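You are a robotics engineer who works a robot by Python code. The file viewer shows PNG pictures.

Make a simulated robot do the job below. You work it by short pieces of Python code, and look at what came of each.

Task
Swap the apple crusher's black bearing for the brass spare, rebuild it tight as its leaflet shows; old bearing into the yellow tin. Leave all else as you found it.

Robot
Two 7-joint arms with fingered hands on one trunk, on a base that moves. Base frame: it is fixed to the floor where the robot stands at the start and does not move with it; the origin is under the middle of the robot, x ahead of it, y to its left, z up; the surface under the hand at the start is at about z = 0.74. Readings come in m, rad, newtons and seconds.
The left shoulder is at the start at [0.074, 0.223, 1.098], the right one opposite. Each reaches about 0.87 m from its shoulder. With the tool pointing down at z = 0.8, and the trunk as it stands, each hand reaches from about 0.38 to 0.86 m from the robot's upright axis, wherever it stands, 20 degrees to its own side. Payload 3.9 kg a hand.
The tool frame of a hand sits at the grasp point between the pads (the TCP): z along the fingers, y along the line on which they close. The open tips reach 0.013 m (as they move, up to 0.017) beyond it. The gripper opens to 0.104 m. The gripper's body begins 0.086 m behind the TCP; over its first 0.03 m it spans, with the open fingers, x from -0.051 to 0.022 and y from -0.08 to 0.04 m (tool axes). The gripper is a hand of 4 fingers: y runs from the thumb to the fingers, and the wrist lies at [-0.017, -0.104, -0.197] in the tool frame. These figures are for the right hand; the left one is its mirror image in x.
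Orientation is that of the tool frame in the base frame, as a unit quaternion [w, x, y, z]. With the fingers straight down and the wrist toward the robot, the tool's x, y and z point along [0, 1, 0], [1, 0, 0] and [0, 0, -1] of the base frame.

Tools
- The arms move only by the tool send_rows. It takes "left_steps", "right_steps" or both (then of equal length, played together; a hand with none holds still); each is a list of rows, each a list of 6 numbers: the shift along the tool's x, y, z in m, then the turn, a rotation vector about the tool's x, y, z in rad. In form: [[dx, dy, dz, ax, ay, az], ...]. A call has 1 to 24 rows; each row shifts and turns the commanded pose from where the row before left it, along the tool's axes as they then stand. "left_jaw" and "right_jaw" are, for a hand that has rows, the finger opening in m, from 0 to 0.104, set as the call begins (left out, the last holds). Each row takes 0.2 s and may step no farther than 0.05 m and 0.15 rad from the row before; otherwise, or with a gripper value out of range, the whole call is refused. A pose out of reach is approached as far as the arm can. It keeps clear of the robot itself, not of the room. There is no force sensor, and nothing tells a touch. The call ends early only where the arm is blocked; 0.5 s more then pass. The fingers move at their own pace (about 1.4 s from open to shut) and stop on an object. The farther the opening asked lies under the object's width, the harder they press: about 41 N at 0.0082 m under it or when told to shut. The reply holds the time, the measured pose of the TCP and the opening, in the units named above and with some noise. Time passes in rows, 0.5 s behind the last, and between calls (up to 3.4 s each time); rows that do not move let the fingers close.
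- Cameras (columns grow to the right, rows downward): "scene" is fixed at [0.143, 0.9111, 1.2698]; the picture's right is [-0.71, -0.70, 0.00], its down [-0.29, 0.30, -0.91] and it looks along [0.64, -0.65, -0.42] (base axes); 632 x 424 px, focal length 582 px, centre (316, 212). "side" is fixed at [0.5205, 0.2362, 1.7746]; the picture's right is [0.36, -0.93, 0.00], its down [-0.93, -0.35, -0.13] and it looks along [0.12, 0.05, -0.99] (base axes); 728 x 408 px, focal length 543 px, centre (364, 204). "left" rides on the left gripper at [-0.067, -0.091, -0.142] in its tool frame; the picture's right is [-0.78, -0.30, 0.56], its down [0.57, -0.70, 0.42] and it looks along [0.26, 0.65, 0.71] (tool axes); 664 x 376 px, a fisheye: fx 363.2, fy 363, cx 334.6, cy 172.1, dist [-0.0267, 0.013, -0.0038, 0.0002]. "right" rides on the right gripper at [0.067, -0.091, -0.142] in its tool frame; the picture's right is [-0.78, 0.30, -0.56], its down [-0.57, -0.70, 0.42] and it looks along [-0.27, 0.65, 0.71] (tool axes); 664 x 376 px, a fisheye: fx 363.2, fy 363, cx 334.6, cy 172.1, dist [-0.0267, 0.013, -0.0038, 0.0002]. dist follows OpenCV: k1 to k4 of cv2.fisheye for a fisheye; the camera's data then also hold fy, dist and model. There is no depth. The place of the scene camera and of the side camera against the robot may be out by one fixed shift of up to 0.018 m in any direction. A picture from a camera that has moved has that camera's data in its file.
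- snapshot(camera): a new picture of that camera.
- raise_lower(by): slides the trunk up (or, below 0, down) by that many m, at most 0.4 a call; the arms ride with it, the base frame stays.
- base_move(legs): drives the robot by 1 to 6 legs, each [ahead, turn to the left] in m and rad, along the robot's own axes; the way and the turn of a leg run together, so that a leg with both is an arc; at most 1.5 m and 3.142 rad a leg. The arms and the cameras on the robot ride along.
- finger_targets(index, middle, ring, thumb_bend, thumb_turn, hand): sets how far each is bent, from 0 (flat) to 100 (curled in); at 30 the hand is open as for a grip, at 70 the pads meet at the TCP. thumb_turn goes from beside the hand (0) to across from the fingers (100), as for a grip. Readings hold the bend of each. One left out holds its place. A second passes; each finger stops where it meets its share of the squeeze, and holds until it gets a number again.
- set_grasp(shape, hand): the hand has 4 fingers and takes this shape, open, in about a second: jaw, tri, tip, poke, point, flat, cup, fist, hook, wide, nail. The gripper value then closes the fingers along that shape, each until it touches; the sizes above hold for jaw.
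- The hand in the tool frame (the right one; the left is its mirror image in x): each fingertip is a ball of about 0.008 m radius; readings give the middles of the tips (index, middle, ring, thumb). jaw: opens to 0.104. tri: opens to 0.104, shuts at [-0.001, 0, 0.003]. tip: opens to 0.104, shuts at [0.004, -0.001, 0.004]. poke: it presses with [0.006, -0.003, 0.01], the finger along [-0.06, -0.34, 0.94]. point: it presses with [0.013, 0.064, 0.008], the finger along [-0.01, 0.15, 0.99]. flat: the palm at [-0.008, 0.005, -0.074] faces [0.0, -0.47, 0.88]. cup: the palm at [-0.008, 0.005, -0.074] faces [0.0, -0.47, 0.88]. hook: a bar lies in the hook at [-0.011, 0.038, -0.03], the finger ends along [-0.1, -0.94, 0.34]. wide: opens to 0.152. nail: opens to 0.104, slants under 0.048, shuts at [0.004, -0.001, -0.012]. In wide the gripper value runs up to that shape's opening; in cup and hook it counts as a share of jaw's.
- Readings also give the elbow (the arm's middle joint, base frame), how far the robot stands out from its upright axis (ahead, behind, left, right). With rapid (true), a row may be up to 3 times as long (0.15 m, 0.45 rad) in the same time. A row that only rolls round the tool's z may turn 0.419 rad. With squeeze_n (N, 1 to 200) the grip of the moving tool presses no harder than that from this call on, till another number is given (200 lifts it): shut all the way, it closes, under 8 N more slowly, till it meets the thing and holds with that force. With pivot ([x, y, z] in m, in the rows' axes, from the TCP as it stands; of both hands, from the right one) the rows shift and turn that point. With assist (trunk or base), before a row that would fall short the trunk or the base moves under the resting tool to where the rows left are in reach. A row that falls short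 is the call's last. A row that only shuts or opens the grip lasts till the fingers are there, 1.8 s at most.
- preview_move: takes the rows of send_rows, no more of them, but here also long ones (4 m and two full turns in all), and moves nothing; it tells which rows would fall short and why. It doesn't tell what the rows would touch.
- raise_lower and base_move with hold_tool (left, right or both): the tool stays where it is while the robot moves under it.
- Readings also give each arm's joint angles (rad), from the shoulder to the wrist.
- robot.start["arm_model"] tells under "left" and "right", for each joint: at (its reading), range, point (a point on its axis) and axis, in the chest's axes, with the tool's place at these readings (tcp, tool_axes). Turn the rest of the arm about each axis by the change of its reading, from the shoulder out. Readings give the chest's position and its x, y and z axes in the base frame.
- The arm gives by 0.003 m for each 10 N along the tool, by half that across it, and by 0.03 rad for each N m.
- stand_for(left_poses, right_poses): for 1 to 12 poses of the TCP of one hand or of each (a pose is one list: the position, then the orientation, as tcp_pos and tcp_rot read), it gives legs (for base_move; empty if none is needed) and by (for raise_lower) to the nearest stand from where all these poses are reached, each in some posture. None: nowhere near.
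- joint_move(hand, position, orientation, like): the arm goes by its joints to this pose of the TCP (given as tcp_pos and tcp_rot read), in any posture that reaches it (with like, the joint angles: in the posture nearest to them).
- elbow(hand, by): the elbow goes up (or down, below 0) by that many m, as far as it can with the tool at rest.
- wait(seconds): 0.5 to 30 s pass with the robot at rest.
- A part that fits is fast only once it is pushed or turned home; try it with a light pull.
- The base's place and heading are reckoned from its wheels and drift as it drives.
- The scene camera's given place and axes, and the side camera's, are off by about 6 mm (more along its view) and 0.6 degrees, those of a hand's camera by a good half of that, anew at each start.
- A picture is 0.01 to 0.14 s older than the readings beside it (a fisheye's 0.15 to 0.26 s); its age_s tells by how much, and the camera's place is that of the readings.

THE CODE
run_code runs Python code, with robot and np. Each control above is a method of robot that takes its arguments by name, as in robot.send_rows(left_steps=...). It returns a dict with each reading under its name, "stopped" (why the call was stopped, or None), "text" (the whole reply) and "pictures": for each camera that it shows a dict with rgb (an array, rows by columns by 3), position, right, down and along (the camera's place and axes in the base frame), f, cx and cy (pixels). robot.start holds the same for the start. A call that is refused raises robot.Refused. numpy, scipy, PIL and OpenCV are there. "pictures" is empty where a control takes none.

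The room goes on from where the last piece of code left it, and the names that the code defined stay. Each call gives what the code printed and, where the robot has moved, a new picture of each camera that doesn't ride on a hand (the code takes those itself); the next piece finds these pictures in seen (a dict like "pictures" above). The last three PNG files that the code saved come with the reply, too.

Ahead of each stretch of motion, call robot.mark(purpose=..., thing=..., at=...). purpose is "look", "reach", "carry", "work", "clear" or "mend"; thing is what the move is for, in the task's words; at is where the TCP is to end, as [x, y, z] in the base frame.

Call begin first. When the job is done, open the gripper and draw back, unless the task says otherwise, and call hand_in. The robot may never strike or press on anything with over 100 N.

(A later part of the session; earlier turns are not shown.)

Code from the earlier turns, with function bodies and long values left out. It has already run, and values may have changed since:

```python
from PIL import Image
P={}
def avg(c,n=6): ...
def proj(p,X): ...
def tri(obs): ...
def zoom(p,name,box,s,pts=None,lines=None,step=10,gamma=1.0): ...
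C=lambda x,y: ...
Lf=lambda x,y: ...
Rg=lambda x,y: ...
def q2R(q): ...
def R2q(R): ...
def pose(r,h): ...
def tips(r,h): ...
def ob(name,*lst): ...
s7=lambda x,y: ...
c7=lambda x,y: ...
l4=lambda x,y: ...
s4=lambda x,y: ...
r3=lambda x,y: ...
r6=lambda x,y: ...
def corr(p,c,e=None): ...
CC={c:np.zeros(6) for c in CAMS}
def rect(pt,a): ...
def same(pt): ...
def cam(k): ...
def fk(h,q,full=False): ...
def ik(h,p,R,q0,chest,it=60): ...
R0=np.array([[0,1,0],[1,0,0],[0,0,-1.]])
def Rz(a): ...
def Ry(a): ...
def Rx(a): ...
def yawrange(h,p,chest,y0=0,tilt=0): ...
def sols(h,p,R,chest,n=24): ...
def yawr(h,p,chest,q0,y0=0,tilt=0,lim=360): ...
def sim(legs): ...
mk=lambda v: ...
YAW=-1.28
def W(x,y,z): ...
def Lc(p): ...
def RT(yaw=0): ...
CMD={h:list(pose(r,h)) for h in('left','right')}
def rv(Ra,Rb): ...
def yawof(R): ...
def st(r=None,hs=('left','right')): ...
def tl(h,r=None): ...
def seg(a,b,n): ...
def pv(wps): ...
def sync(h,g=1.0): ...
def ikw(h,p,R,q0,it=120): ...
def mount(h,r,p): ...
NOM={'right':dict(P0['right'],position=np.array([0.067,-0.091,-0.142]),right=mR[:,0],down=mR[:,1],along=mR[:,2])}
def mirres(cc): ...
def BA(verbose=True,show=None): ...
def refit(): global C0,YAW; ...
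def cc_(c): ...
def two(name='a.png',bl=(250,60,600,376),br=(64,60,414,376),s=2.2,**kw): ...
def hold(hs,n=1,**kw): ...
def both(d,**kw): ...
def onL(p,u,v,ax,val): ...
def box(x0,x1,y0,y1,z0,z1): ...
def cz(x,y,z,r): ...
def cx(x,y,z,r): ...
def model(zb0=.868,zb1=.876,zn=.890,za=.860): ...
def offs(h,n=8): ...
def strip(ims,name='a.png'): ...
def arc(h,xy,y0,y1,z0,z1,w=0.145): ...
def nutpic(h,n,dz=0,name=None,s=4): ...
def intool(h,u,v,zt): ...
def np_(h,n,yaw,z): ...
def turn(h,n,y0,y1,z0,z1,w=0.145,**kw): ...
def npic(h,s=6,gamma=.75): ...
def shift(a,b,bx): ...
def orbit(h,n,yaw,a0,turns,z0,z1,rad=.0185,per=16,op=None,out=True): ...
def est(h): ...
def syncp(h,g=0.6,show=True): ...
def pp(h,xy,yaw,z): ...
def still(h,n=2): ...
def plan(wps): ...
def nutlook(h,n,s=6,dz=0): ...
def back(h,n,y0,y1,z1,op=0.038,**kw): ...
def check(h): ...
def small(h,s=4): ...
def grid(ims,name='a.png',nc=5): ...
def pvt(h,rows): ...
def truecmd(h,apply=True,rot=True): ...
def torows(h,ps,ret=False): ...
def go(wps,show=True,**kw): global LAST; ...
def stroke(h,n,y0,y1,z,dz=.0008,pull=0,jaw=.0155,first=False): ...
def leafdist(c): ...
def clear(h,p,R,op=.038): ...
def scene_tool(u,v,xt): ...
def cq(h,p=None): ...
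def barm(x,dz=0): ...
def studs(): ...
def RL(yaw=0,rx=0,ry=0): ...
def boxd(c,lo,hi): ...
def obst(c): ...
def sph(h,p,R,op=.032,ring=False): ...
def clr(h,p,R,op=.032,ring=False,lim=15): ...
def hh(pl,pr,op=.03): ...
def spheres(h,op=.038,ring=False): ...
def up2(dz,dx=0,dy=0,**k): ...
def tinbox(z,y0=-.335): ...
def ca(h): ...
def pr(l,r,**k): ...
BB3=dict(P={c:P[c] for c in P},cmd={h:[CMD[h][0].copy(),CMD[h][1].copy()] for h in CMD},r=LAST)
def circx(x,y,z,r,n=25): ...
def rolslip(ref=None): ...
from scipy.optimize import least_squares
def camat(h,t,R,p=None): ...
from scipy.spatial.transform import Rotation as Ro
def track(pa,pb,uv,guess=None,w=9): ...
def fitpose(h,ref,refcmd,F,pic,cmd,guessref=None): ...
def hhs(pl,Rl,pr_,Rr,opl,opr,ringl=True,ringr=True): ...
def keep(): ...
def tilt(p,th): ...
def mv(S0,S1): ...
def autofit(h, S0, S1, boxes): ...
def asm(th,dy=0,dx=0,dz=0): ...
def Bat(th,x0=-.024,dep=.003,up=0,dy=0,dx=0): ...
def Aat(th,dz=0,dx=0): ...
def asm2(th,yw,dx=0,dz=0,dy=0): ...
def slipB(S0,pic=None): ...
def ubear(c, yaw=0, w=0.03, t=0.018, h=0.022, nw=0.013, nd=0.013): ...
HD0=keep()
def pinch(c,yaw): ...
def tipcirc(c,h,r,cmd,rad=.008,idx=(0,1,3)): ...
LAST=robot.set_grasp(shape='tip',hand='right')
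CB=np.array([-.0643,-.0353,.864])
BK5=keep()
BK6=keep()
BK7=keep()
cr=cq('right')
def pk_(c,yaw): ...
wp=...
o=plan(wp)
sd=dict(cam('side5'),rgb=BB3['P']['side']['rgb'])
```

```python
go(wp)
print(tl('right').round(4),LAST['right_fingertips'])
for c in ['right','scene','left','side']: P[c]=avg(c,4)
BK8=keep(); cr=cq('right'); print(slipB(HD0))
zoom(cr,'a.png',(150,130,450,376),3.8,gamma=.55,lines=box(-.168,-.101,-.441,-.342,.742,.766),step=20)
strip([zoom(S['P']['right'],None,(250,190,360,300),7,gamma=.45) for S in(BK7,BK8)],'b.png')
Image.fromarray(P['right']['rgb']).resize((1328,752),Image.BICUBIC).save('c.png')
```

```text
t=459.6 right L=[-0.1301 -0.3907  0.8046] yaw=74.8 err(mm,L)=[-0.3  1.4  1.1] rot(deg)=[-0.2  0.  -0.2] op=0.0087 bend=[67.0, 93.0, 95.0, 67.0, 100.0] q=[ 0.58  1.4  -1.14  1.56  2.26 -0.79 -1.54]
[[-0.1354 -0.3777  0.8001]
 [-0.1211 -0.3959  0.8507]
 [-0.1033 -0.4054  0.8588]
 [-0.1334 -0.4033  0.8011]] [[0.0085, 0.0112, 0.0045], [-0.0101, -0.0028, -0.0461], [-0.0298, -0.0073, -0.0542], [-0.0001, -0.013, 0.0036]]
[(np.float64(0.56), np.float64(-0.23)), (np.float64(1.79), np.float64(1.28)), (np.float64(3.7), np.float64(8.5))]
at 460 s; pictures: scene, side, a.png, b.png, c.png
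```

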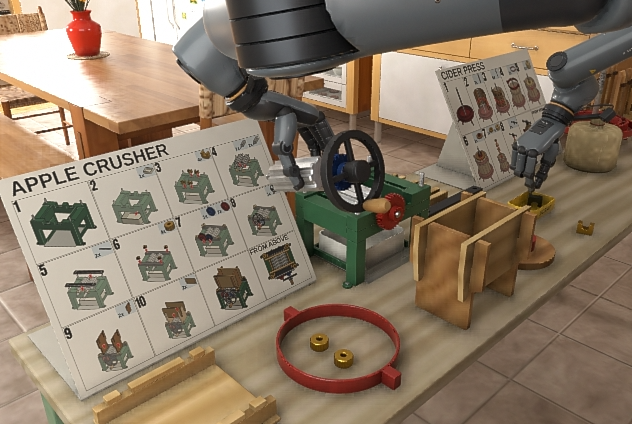

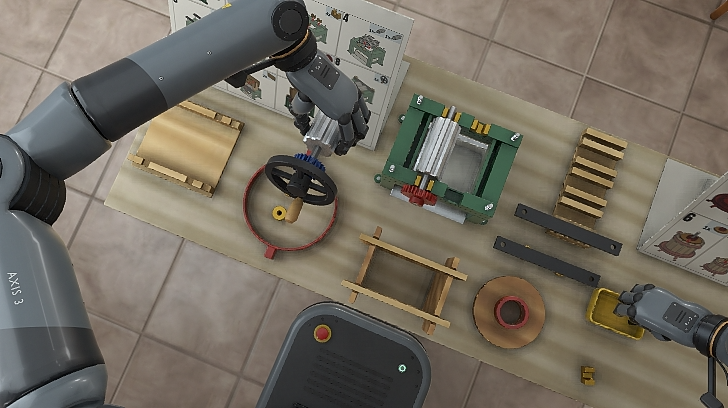

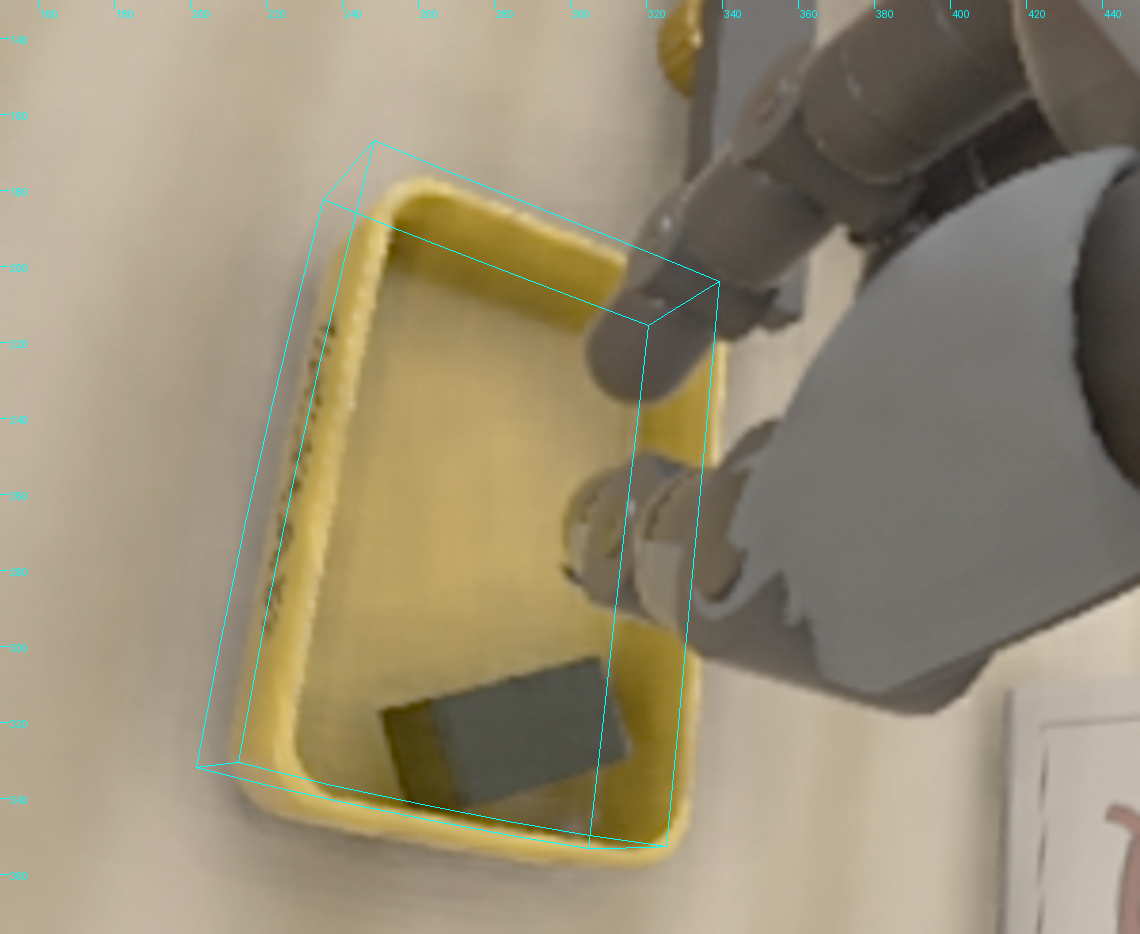

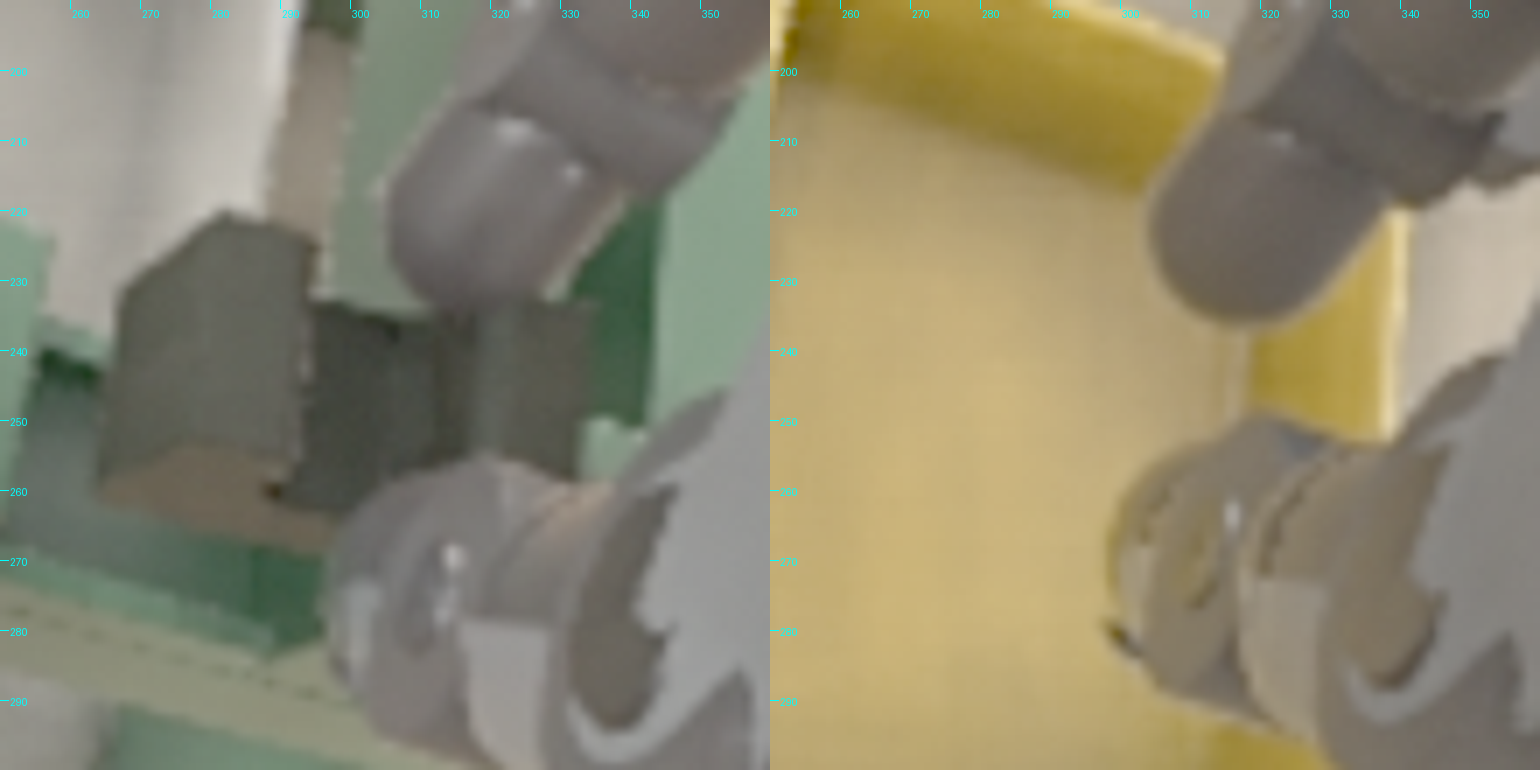

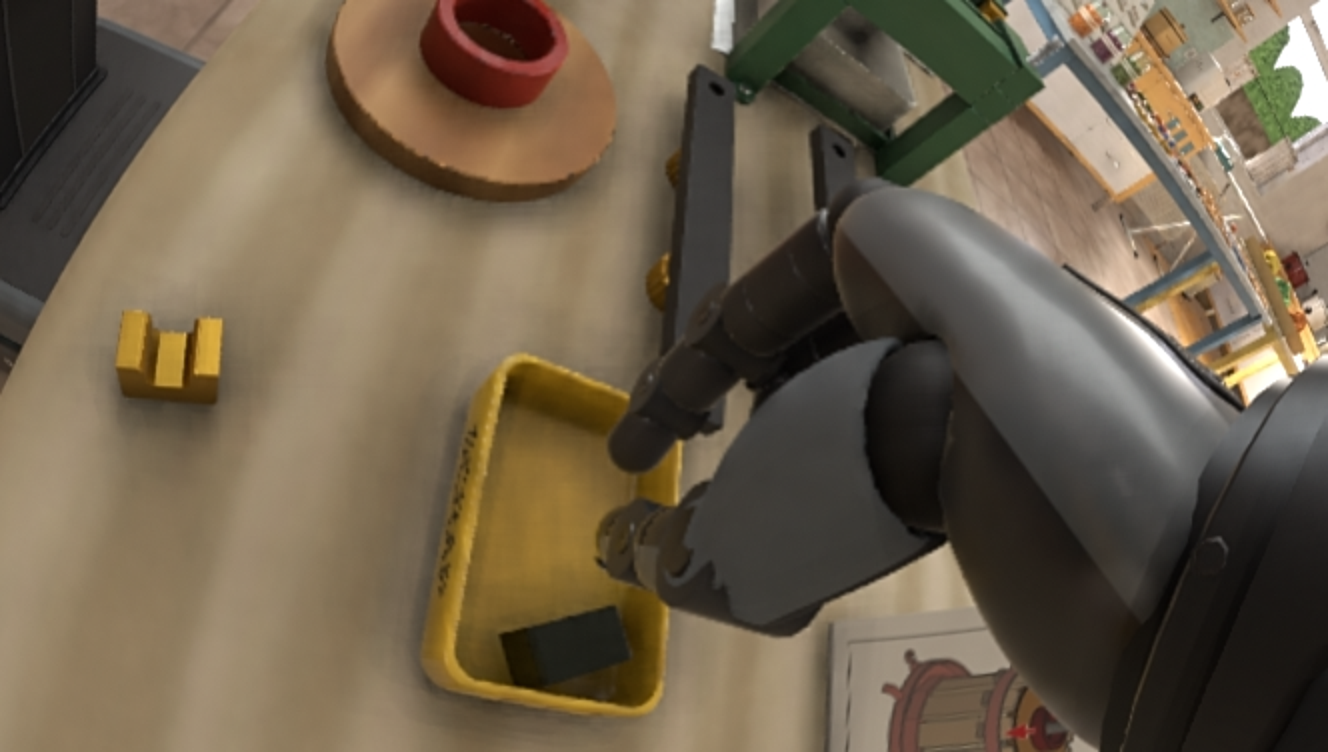

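```python
zoom(cr,'a.png',(50,145,120,210),14,gamma=.8,step=5)
zoom(P['side'],'b.png',(570,270,680,400),7,gamma=.7)
```

```text
at 460 s; pictures: a.png, b.png
```

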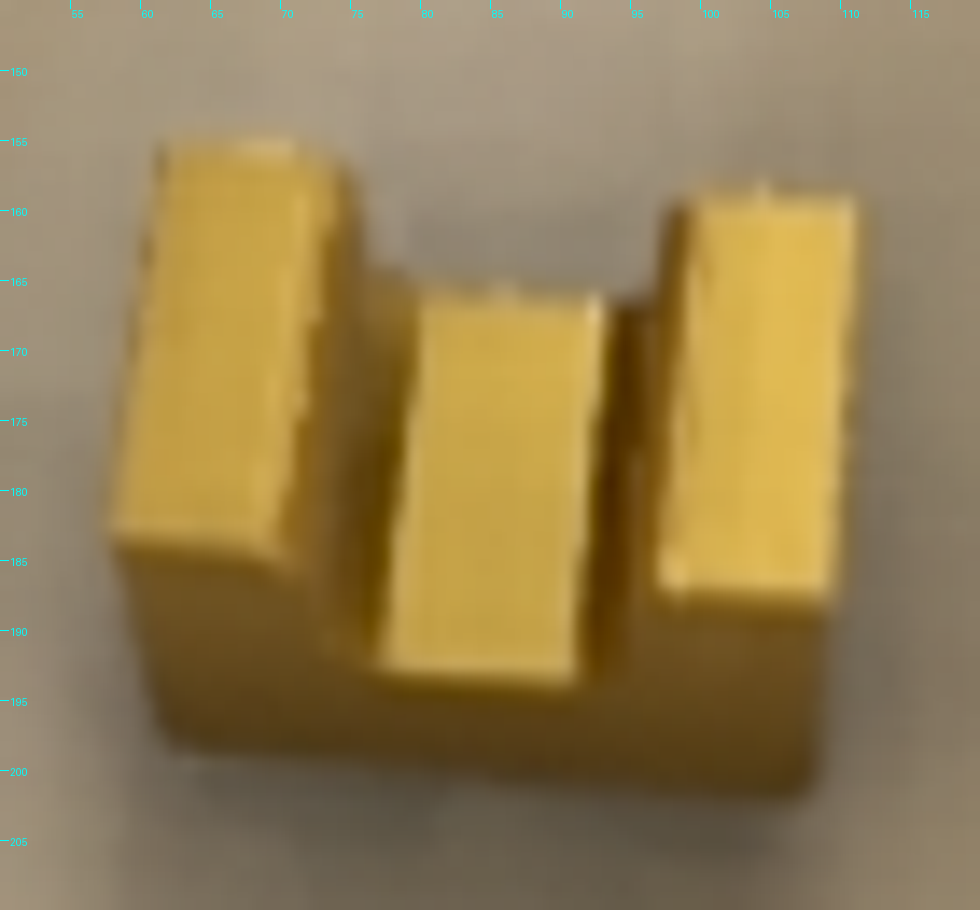

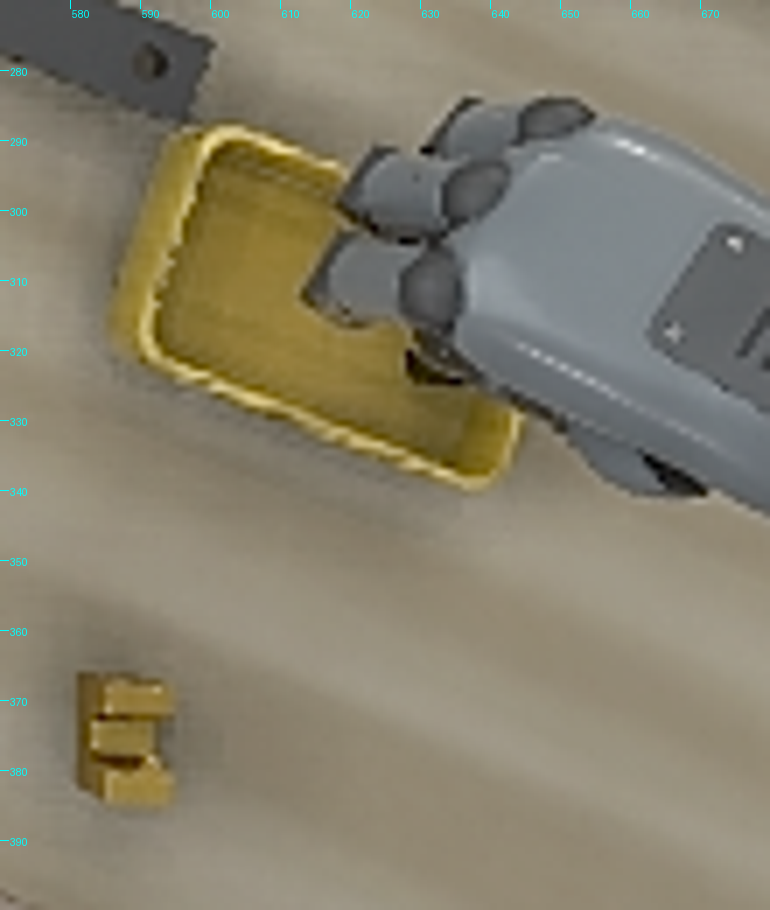

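```python
def sp_pts(q):
    x,y,a,w,t,h,f=q; u=np.array([np.cos(a),np.sin(a),0]); v=np.array([-np.sin(a),np.cos(a),0]); c=np.array([x,y,.742]); Z=np.array([0,0,1.])
    L=[c-u*w/2+v*t/2+Z*h,c-u*w/2-v*t/2+Z*h,c+u*w/2+v*t/2+Z*h,c+u*w/2-v*t/2+Z*h,c-u*w/2-v*t/2,c+u*w/2-v*t/2,c-v*t/2+Z*f,c+v*t/2+Z*f]
    return np.array([W(*p) for p in L])
U=np.array([(61.3,155),(57.7,183.7),(111.6,159),(109.6,188),(62,198.7),(108.3,202.3),(84.2,193.6),(86.7,166.2)])
s=least_squares(lambda q:(proj(cr,sp_pts(q))-U).ravel(),[-.26,-.39,.38,.03,.017,.02,.009]); print(s.x.round(4),np.degrees(s.x[2]),np.abs(s.fun).max()); SPQ=s.x
Us=np.array([(584.8,385.2),(595.2,385.2),(584.8,367.6),(595.2,367.6),(581,383),(581,366)])
print(proj(sd,sp_pts(SPQ)).round(1))
```

```text
[-0.2568 -0.3835  0.3339  0.0294  0.0166  0.0217  0.0106] 19.130317125769185 0.429565820613405
[[587.3 383.1]
 [596.6 383.6]
 [587.3 366.3]
 [596.5 366.7]
 [591.6 381.3]
 [591.6 364.8]
 [594.  374.1]
 [584.9 373.6]]
at 460 s; pictures: none, as the robot has not moved
```

```python
RREL=Ry(-2.5)@R0; GW=np.array([-.0015,-.001,.0035])
def web(c,yaw):
    R=Rz(YAW)@Rz(yaw)@RREL; return (W(*c)-R@GW,R)
SPY=np.degrees(SPQ[2])+90
robot.mark(purpose='reach',thing='brass spare',at=list(web([SPQ[0],SPQ[1],.7497],SPY)[0]))
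wp=[dict(right=web([-.22,-.386,.805],100),v=.03),dict(right=web([SPQ[0],SPQ[1],.785],SPY),v=.02),still('right',1)]
pv(wp+[dict(right=web([SPQ[0],SPQ[1],.7497],SPY),v=.01)])
LAST=robot.set_grasp(shape='tri',hand='right')
go(wp,right_jaw=.034,squeeze_n=8)
for c in ['right','scene','left','side']: P[c]=avg(c,4)
SP0=keep(); cr=cq('right'); print(slipB(HD0))
def spmodel(q,z0=.742): return ubear([q[0],q[1],z0+q[5]],np.degrees(q[2])+90,q[3],q[4],q[5],.0144,q[5]-q[6])
a=zoom(cr,None,(255,215,330,295),10,gamma=.8,lines=spmodel(SPQ),step=5); b=zoom(cr,None,(255,215,330,295),10,gamma=.8,step=5); strip([a,b],'a.png')
zoom(P['side'],'b.png',(570,270,680,400),6,gamma=.7)
```

```text
12 every row is in reach
right fingertips at the last pose, as now bent (base frame): [[0.484, -0.18, 0.75], [0.507, -0.19, 0.8], [0.526, -0.188, 0.808], [0.499, -0.201, 0.75]]
t=462.9 right L=[-0.2595 -0.3821  0.7893] yaw=109.0 err(mm,L)=[-1.   1.   0.8] rot(deg)=[ 0.2 -0.  -0.2] op=0.0333 bend=[57.0, 57.0, 95.0, 57.0, 100.0] q=[ 0.43  1.48 -1.14  1.74  2.21 -1.   -2.02]
[(np.float64(-0.12), np.float64(0.28)), (np.float64(2.12), np.float64(1.57)), (np.float64(3.57), np.float64(8.9))]
at 463 s; pictures: scene, side, a.png, b.png
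```

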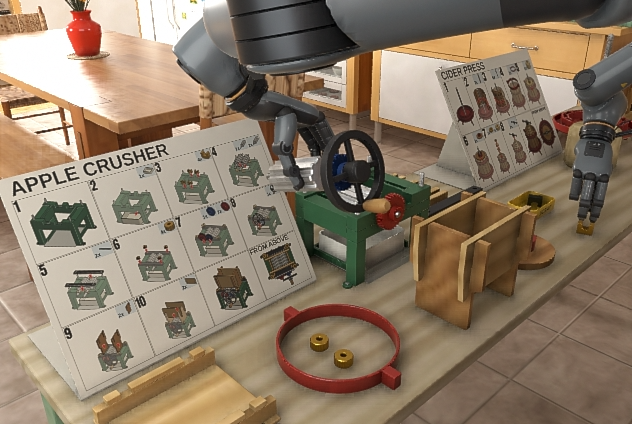

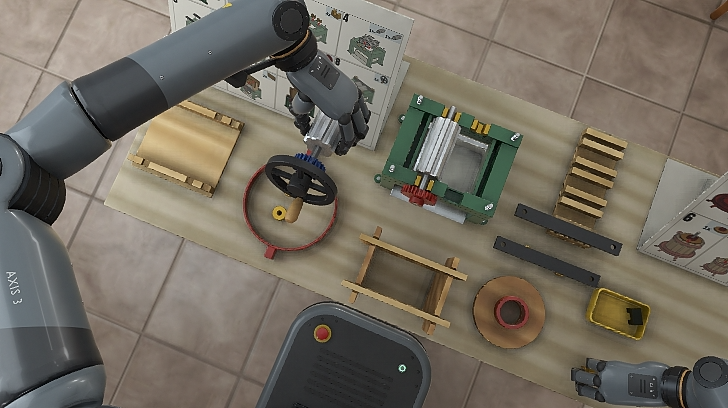

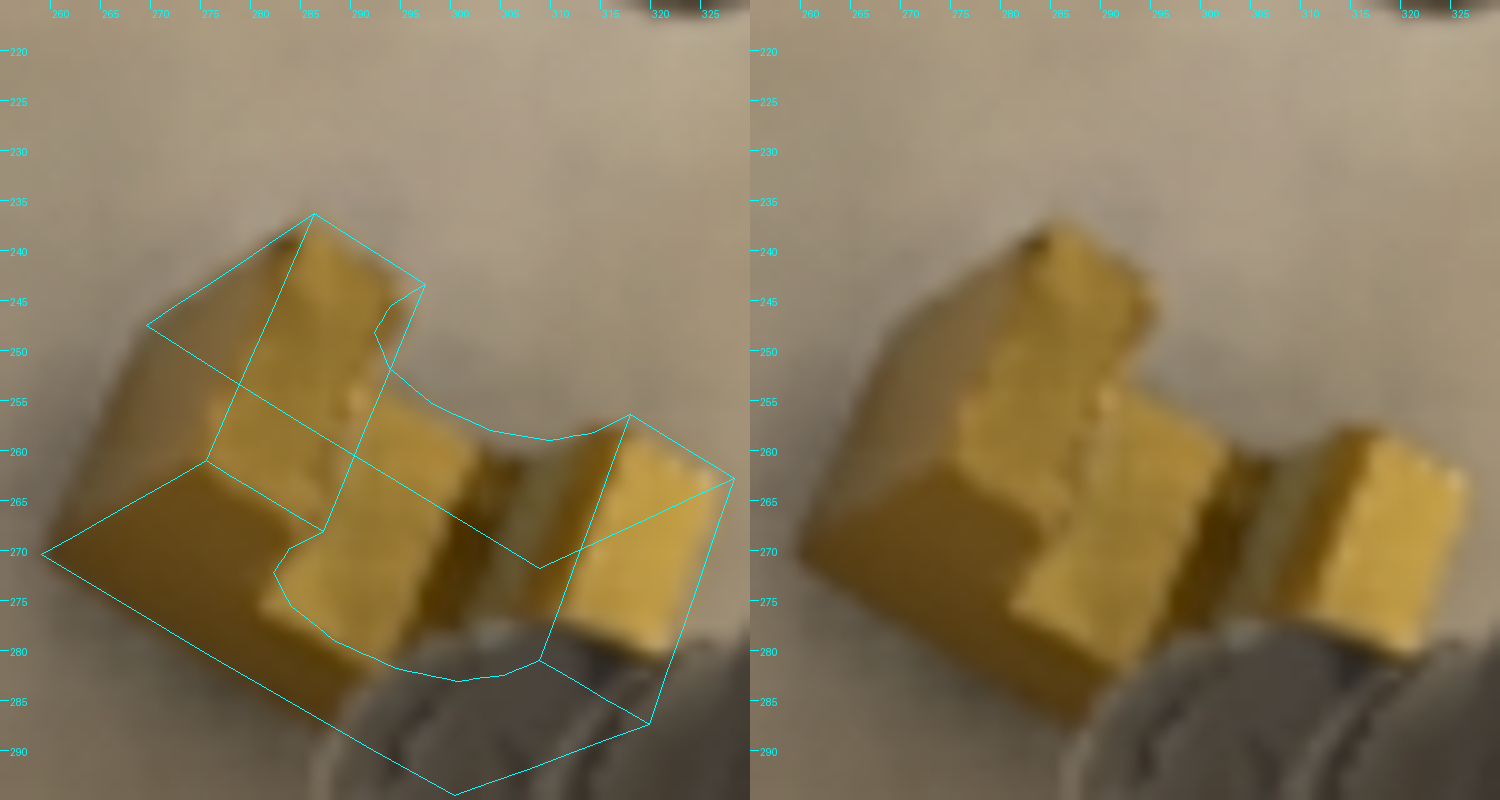

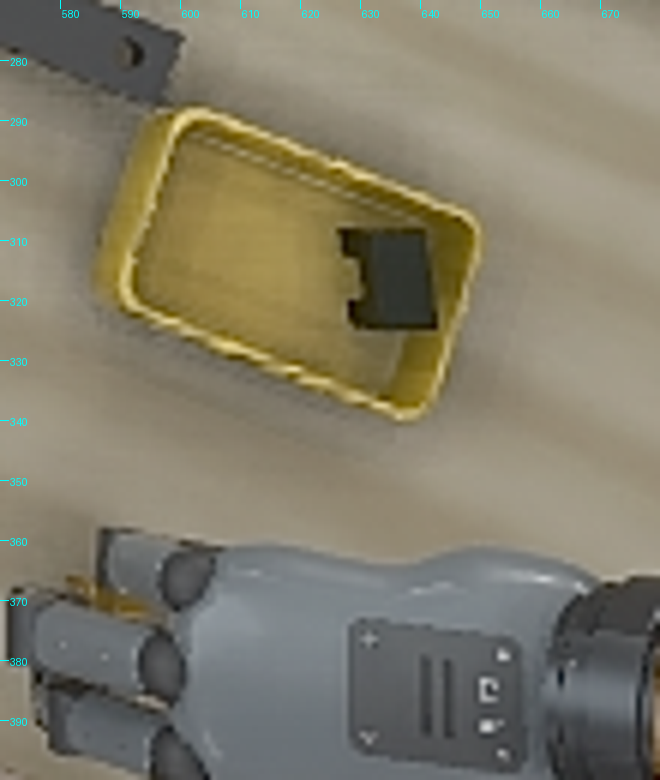

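```python
SPC=np.array([SPQ[0]-.0002,SPQ[1]-.0003,.7497])
go([dict(right=web(SPC+[0,0,.008],SPY),v=.01),dict(right=web(SPC,SPY),n=2)])
print(tl('right').round(4))
hold(['right'],1,right_jaw=0.007,squeeze_n=8,show=False); hold(['right'],2)
print(tl('right').round(4),LAST['right_fingertips'])
for c in ['right','scene']: P[c]=avg(c,4)
SP1=keep(); cr=cq('right')
zoom(cr,'a.png',(265,185,375,300),8,gamma=.7,lines=spmodel(SPQ)+tipcirc(cr,'right',LAST,CMD['right'],.0072),step=5)
zoom(P['scene'],'b.png',(560,195,615,245),16,gamma=.6,step=5)
```

```text
t=464.4 right L=[-0.2584 -0.3838  0.7561] yaw=108.8 err(mm,L)=[ 0.4 -0.4  2.8] rot(deg)=[ 0.1 -0.  -0.3] op=0.0332 bend=[57.0, 57.0, 95.0, 57.0, 100.0] q=[ 0.43  1.38 -1.18  1.61  2.19 -0.99 -2.07]
[[-0.2745 -0.3639  0.7529]
 [-0.2558 -0.3574  0.7542]
 [-0.2271 -0.3834  0.8099]
 [-0.2504 -0.4085  0.752 ]]
t=466.4 right L=[-0.2583 -0.3835  0.7558] yaw=108.8 err(mm,L)=[ 0.5 -0.1  2.5] rot(deg)=[ 0.2 -0.  -0.3] op=0.0142 bend=[65.0, 65.0, 100.0, 65.0, 100.0] q=[ 0.43  1.38 -1.18  1.61  2.19 -0.99 -2.07]
[[-0.2706 -0.3718  0.7526]
 [-0.2525 -0.3673  0.7523]
 [-0.2274 -0.3826  0.8187]
 [-0.2536 -0.3985  0.7526]] [[0.0079, 0.0149, 0.0039], [-0.0107, 0.0133, 0.0041], [-0.0296, -0.0062, -0.0632], [0.0004, -0.0158, 0.0025]]
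at 466 s; pictures: scene, side, a.png, b.png
```

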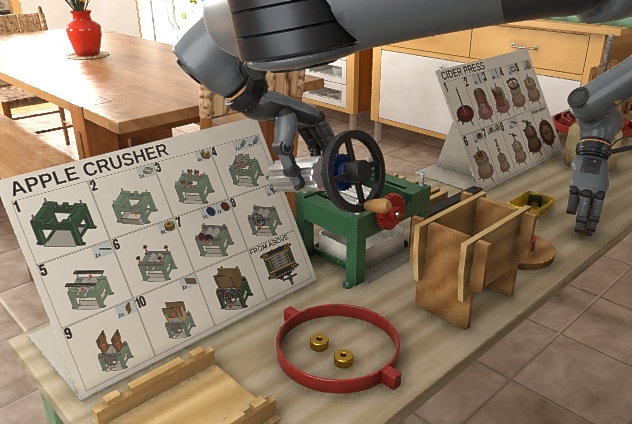

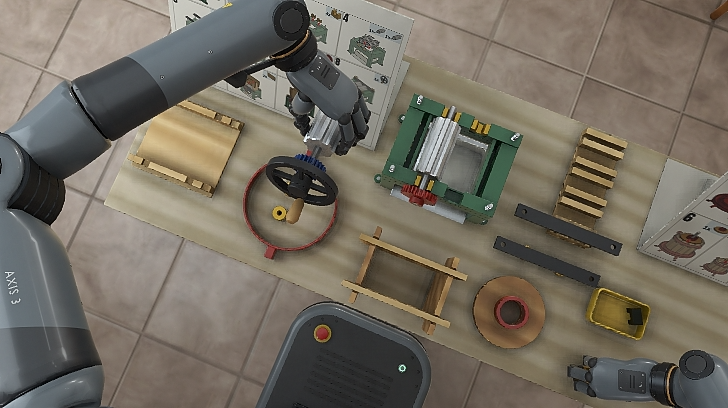

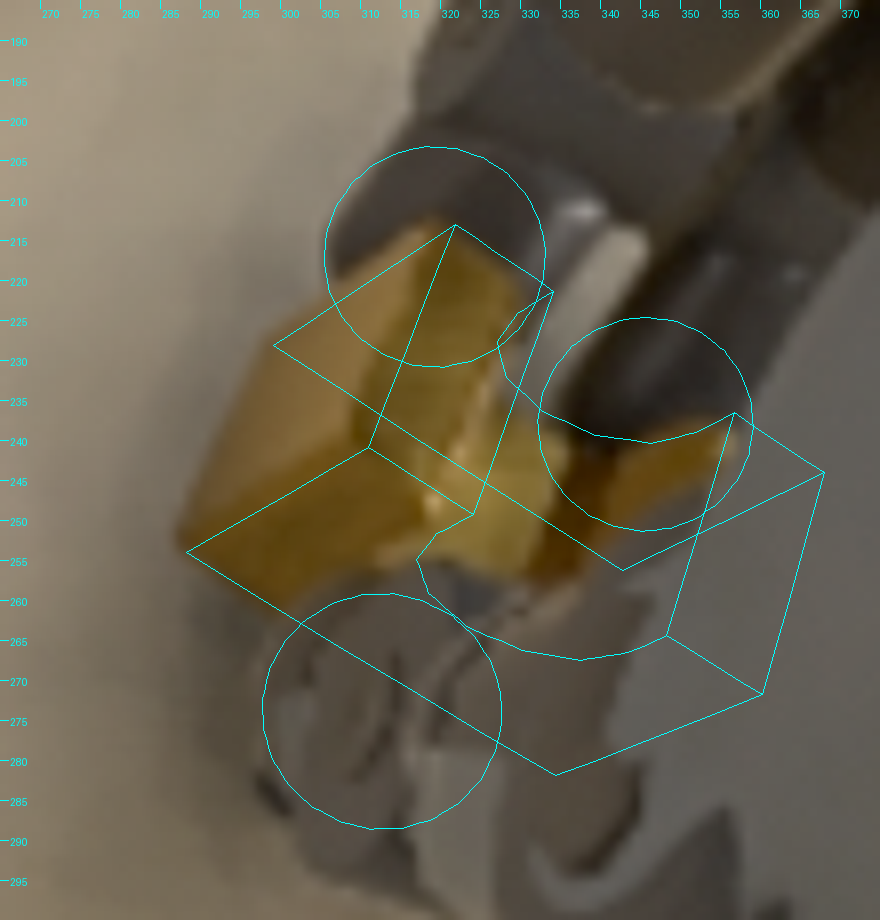

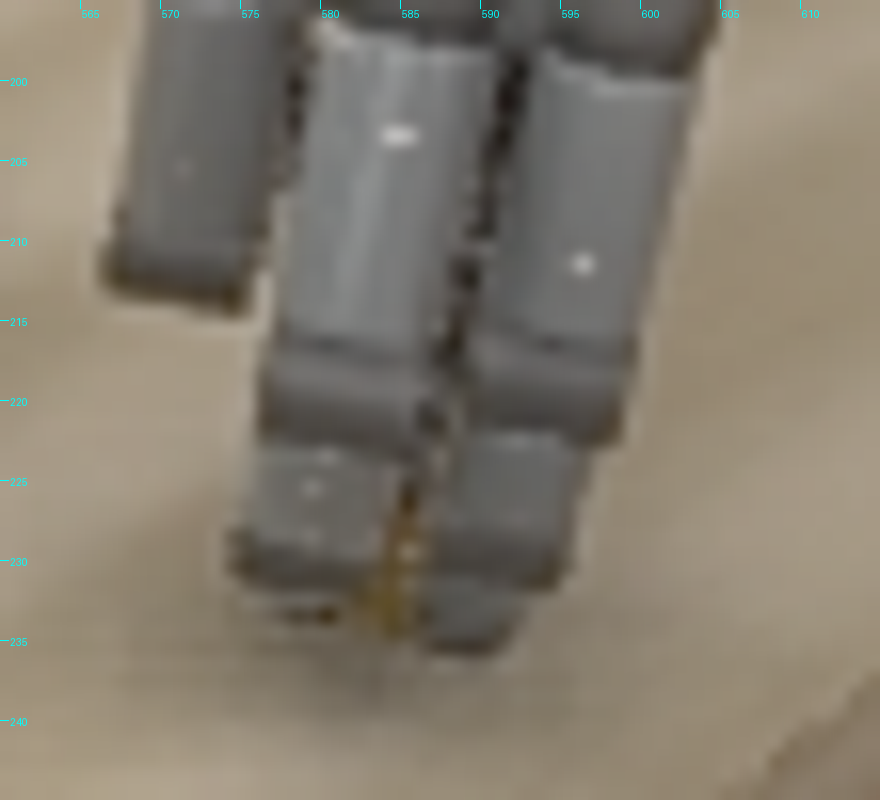

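```python
SW,ST_,SH=.0294,.0166,.0213
def bpts(names):
    # bearing frame: x = thickness (toward fingers), y = toward the camera side, z up, origin at bottom centre
    D=dict(LBF=(-1,1,0),LBR=(1,1,0),LTF=(-1,1,1),LTR=(1,1,1),RTRi=(1,-.0072/(SW/2),1),RBF=(-1,-1,0),RTF=(-1,-1,1),RTR=(1,-1,1))
    return np.array([np.array(D[n])*[ST_/2,SW/2,SH] for n in names])
ctool=corr(NOM['right'],CC['right'])
def fitb(obs,prior=1.0,show=True):
    X=bpts(list(obs)); U=np.array(list(obs.values()),float)
    def f(q):
        Xb=X@Ro.from_rotvec(q[3:]).as_matrix().T+q[:3]   # frame with local axes, origin at TCP
        return np.r_[(proj(ctool,Xb@RREL)-U).ravel(),prior*q[3:]/.03,prior*(q[0]+.001)/.001]
    s=least_squares(f,[-.001,-.0015,-.012,0,0,0]); 
    if show: print('bottom centre rel TCP (mm)',(s.x[:3]*1000).round(2),'rot',np.degrees(s.x[3:]).round(1),'res',np.abs(s.fun[:U.size]).max().round(2))
    return s.x
qb=fitb(dict(LBF=(286.8,253),LTR=(319.5,212),LTF=(308.5,240),LBR=(298.5,226.5),RTRi=(355,237)))
print((np.array(LAST['right_fingertips'])@RREL.T*1000).round(1))
```

```text
bottom centre rel TCP (mm) [ -0.94  -0.65 -10.72] rot [-0.2 -0.7 -0.7] res 0.63
[[ 15.1   7.9  -3.2]
 [ 13.5 -10.7  -3.5]
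 [ -9.  -29.6  62.9]
 [-15.7   0.4  -3.2]]
at 466 s; pictures: none, as the robot has not moved
```

```python
robot.mark(purpose='carry',thing='brass spare',at=list(W(-.0635,-.026,.868)))
go([dict(right=web(SPC+[0,0,.008],SPY),n=2),dict(right=web(SPC+[0,0,.028],SPY),n=3),still('right',2)])
print(LAST['right_fingertips'])
for c in ['right','left']: P[c]=avg(c,4)
SP2=keep(); print(slipB(HD0))
strip([zoom(S['P']['right'],None,(275,195,370,290),8,gamma=.7,step=5) for S in(SP1,SP2)],'a.png')
```

```text
t=468.3 right L=[-0.259  -0.3829  0.7828] yaw=108.8 err(mm,L)=[-0.3  0.6  1.6] rot(deg)=[ 0.2 -0.  -0.3] op=0.0141 bend=[65.0, 65.0, 100.0, 65.0, 100.0] q=[ 0.43  1.46 -1.15  1.7   2.2  -1.   -2.03]
[[0.0079, 0.0149, 0.0039], [-0.0107, 0.0133, 0.0041], [-0.0302, -0.0059, -0.0639], [0.0004, -0.0158, 0.0025]]
[(np.float64(-0.21), np.float64(-0.46)), (np.float64(1.44), np.float64(0.67)), (np.float64(3.09), np.float64(7.56))]
at 468 s; pictures: scene, side, a.png
```

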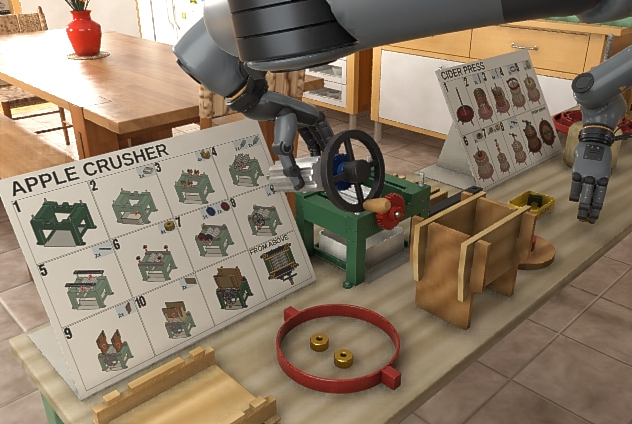

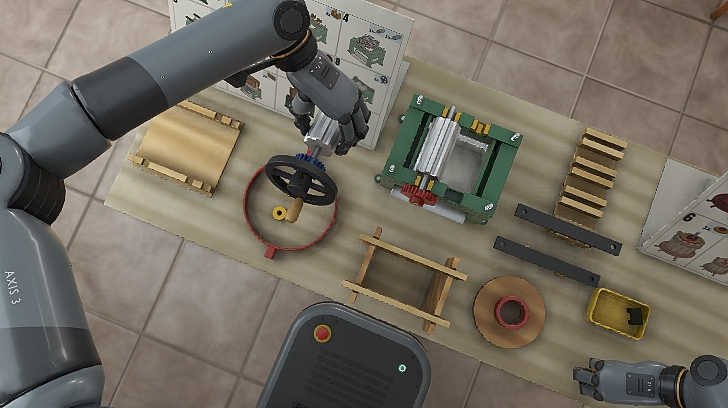

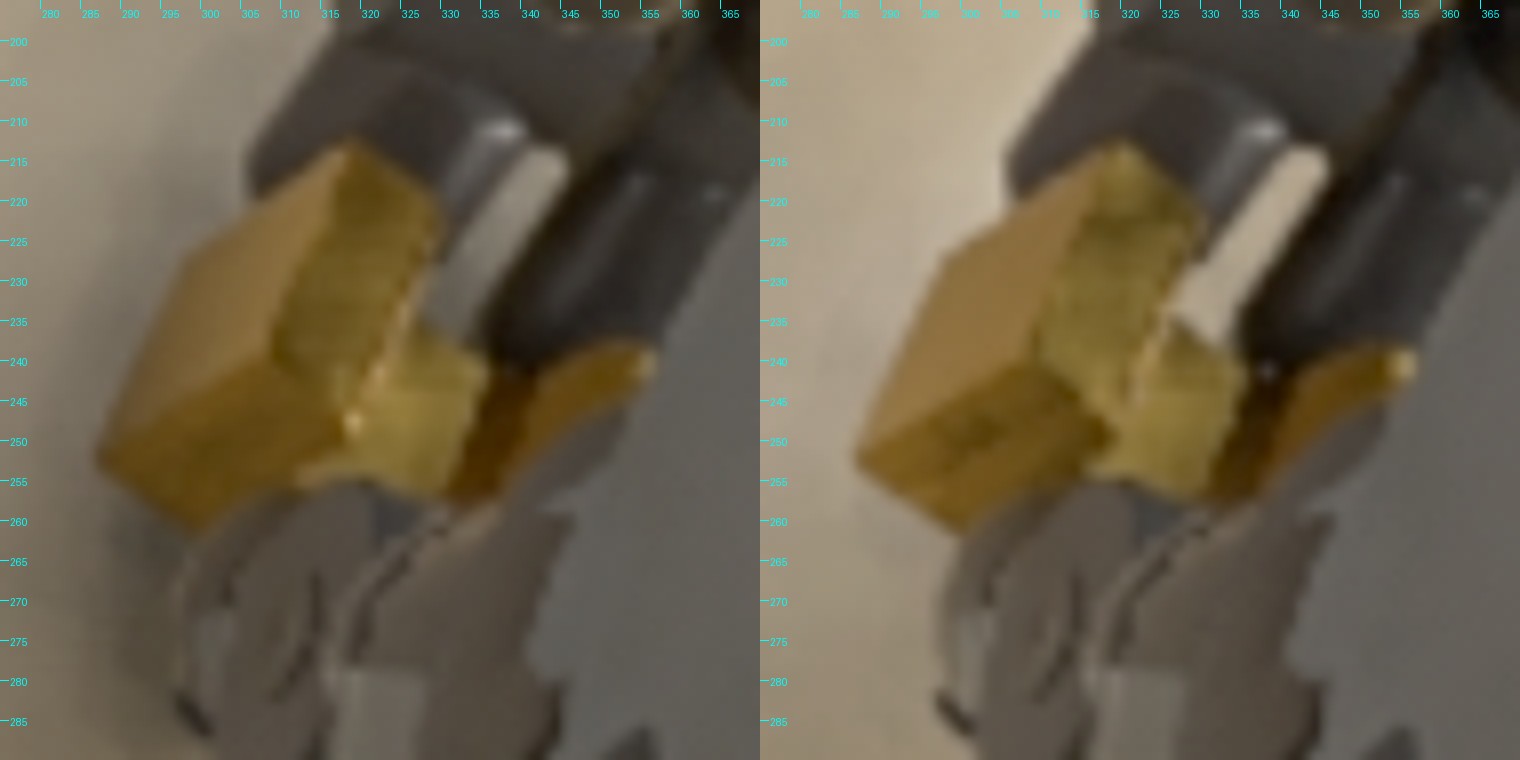

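```python
def bot(c,yaw,off=None):
    off=qb[:3] if off is None else off
    return (W(*(np.array(c)-Rz(yaw)@off)),Rz(YAW)@Rz(yaw)@RREL)
PK=np.array([-.0647,-.0267])
wp=[dict(right=bot([-.235,-.365,.80],100),v=.02),dict(right=bot([-.17,-.28,.86],70),v=.03),dict(right=bot([-.09,-.15,.912],28),v=.03),dict(right=bot([-.067,-.05,.912],4),v=.025),dict(right=bot([PK[0],PK[1]-.002,.897],0),v=.012),dict(right=bot([PK[0],PK[1],.879],0),v=.007),still('right',2)]
pv(wp); o=plan(wp); print([clr('right',*q,.014,False) for q in o['right']][8:])
go(wp)
print(LAST['right_fingertips'])
for c in ['right','left','scene']: P[c]=avg(c,5)
SP3=keep(); cr=cq('right'); print(slipB(HD0))
def pocket(dx=0,dy=0):
    x0,x1,y0,y1=-.076+dx,-.0535+dx,-.0422+dy,-.0112+dy
    return [[W(x,y1+.02,.8735),W(x,y1,.8735),W(x,y1,.857),W(x,y0,.857),W(x,y0,.8735),W(x,y0-.02,.8735)] for x in(x0,x1)]+[[W(x0,y,.8735),W(x1,y,.8735)] for y in(y0,y1)]
a=zoom(cr,None,(255,200,350,295),8,gamma=.55,step=5,lines=pocket()); b=zoom(cr,None,(255,200,350,295),8,gamma=.55,step=5); strip([a,b],'a.png')
```

```text
Traceback (most recent call last):
  File "code146", line 6, in <module>
    pv(wp); o=plan(wp); print([clr('right',*q,.014,False) for q in o['right']][8:])
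    ~~^^^^
  File "code16", line 35, in pv
    o=plan(wps); r=robot.preview_move(**{h+'_steps':torows(h,o[h]) for h in o}); print(len(list(o.values())[0]),r['text'])
                   ~~~~~~~~~~~~~~~~~~^^^^^^^^^^^^^^^^^^^^^^^^^^^^^^^^^^^^^^^^^^
Refused: the rows must be a list of 1 to 24 entries
at 468 s; pictures: none, as the robot has not moved
```

```python
pv(wp[:4]); o=plan(wp); print(len(o['right']),[clr('right',*q,.014,False) for q in o['right']][8:])
go(wp)
print(LAST['right_fingertips'])
for c in ['right','left','scene']: P[c]=avg(c,5)
SP3=keep(); cr=cq('right'); print(slipB(HD0))
def pocket(dx=0,dy=0):
    x0,x1,y0,y1=-.076+dx,-.0535+dx,-.0422+dy,-.0112+dy
    return [[W(x,y1+.02,.8735),W(x,y1,.8735),W(x,y1,.857),W(x,y0,.857),W(x,y0,.8735),W(x,y0-.02,.8735)] for x in(x0,x1)]+[[W(x0,y,.8735),W(x1,y,.8735)] for y in(y0,y1)]
a=zoom(cr,None,(255,200,350,295),8,gamma=.55,step=5,lines=pocket()); b=zoom(cr,None,(255,200,350,295),8,gamma=.55,step=5); strip([a,b],'a.png')
```

```text
19 every row is in reach
right fingertips at the last pose, as now bent (base frame): [[0.709, 0.15, 0.92], [0.709, 0.131, 0.92], [0.688, 0.111, 0.987], [0.679, 0.141, 0.92]]
27 [{}, {}, {}, {}, {}, {}, {}, {}, {}, {}, {'wheel': 13}, {'wheel': 10}, {'wheel': 8, 'gear': 9, 'roll': 11}, {'wheel': 5, 'gear': 4, 'roll': 6}, {'frame': 15, 'wheel': 3, 'gear': -2, 'roll': 1}, {'frame': 9, 'wheel': 0, 'gear': -8, 'roll': -5}, {'frame': 3, 'wheel': -1, 'gear': -10, 'roll': -8}, {'frame': 3, 'wheel': -1, 'gear': -10, 'roll': -8}, {'frame': 3, 'wheel': -1, 'gear': -10, 'roll': -8}]
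t=474.9 right L=[-0.0634 -0.0255  0.8911] yaw=0.2 err(mm,L)=[0.3 0.5 1.4] rot(deg)=[-0.3  0.2  0.1] op=0.0146 bend=[66.0, 66.0, 100.0, 64.0, 100.0] q=[ 0.59  0.59 -1.18  1.91  0.08 -1.38  1.37]
[[0.008, 0.0138, 0.0033], [-0.0105, 0.0135, 0.0035], [-0.0302, -0.0059, -0.0639], [-0.0003, -0.0155, 0.0018]]
[(np.float64(-0.02), np.float64(-0.49)), (np.float64(2.36), np.float64(1.36)), (np.float64(3.59), np.float64(10.34))]
at 475 s; pictures: scene, side, a.png
```

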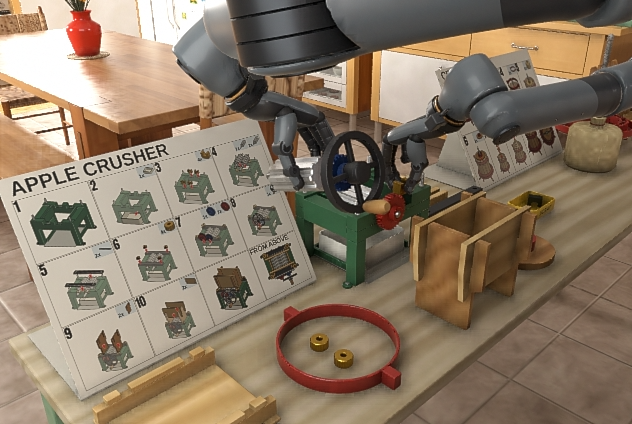

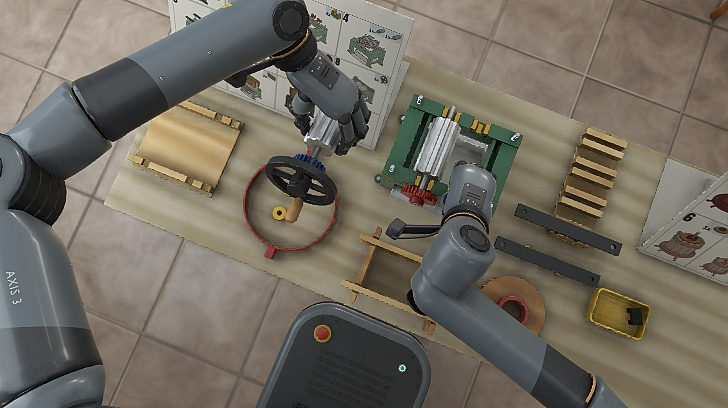

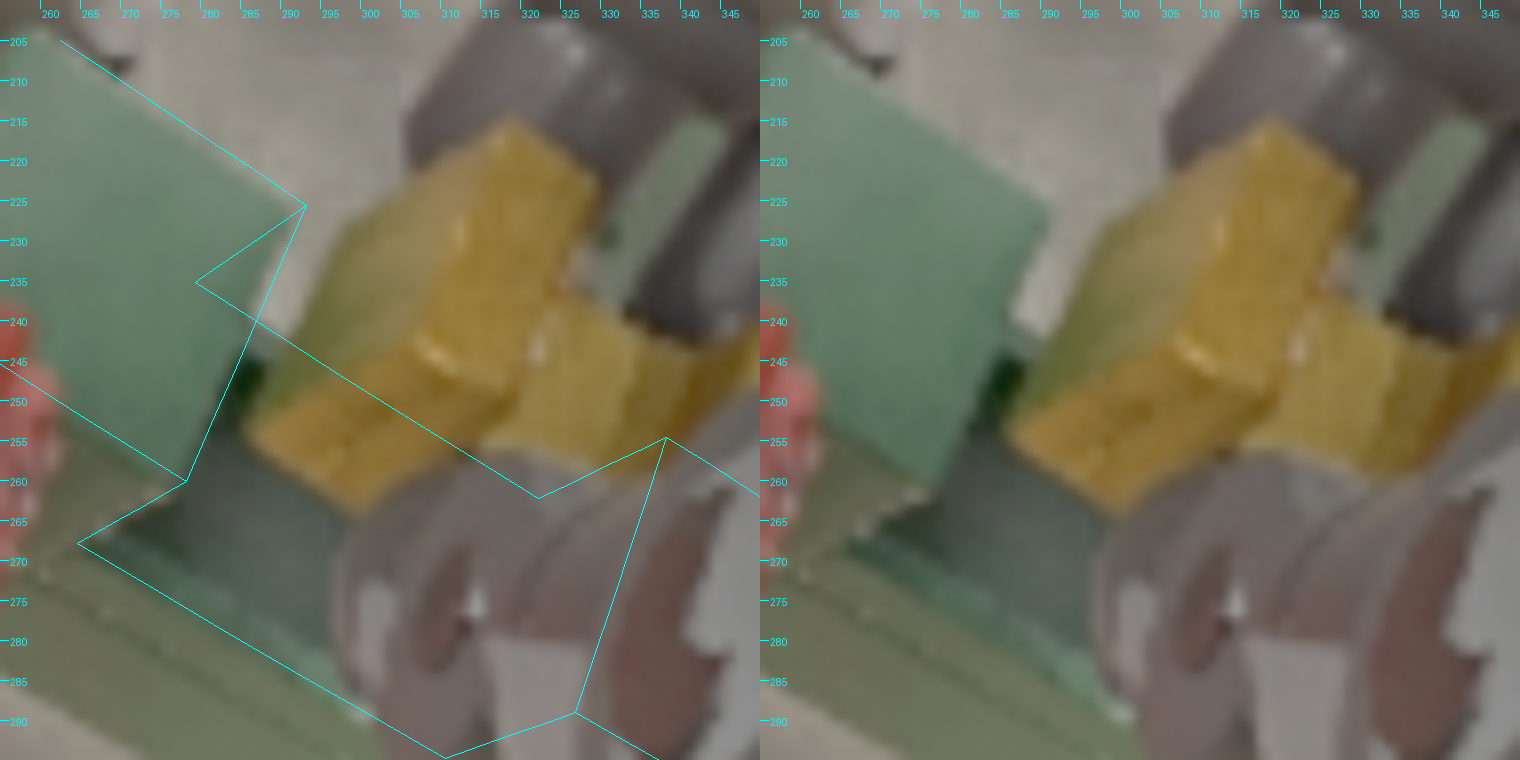

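```python
qb=fitb(dict(LBF=(285.3,254.5),LTR=(319,214.3),LTF=(307.5,242.5),LBR=(297.7,228.8)),prior=.5)
pT=Lc(CMD['right'][0]); print('spare bottom centre',(pT+qb[:3]).round(4))
for z in(.8735,.8725,.8715): print(z,onL(cr,291.3,226.3,2,z).round(4),onL(cr,276.7,260.5,2,z).round(4),onL(cr,265,267.7,2,z-.0165).round(4))
# fit camera offset with more frame features
zoom(cr,'a.png',(120,90,420,330),4,gamma=.6,step=20,lines=pocket()+studs()+ubear([.065,-.0274,.8705],0,.0294,.0166,.0213,.0144,.011)+ubear([-.0647,.0274,.8705],0,.0294,.0166,.0213,.0144,.011))
```

```text
bottom centre rel TCP (mm) [ -1.32  -1.03 -12.04] rot [ 0.  -1.  -0.8] res 0.39
spare bottom centre [-0.0651 -0.0271  0.8776]
0.8735 [-0.0546 -0.0103  0.8735] [-0.0767 -0.0105  0.8735] [-0.0758 -0.0113  0.857 ]
0.8725 [-0.054  -0.0106  0.8725] [-0.0762 -0.0108  0.8725] [-0.0754 -0.0116  0.856 ]
0.8715 [-0.0533 -0.0109  0.8715] [-0.0757 -0.0111  0.8715] [-0.0749 -0.0119  0.855 ]
at 475 s; pictures: a.png
```

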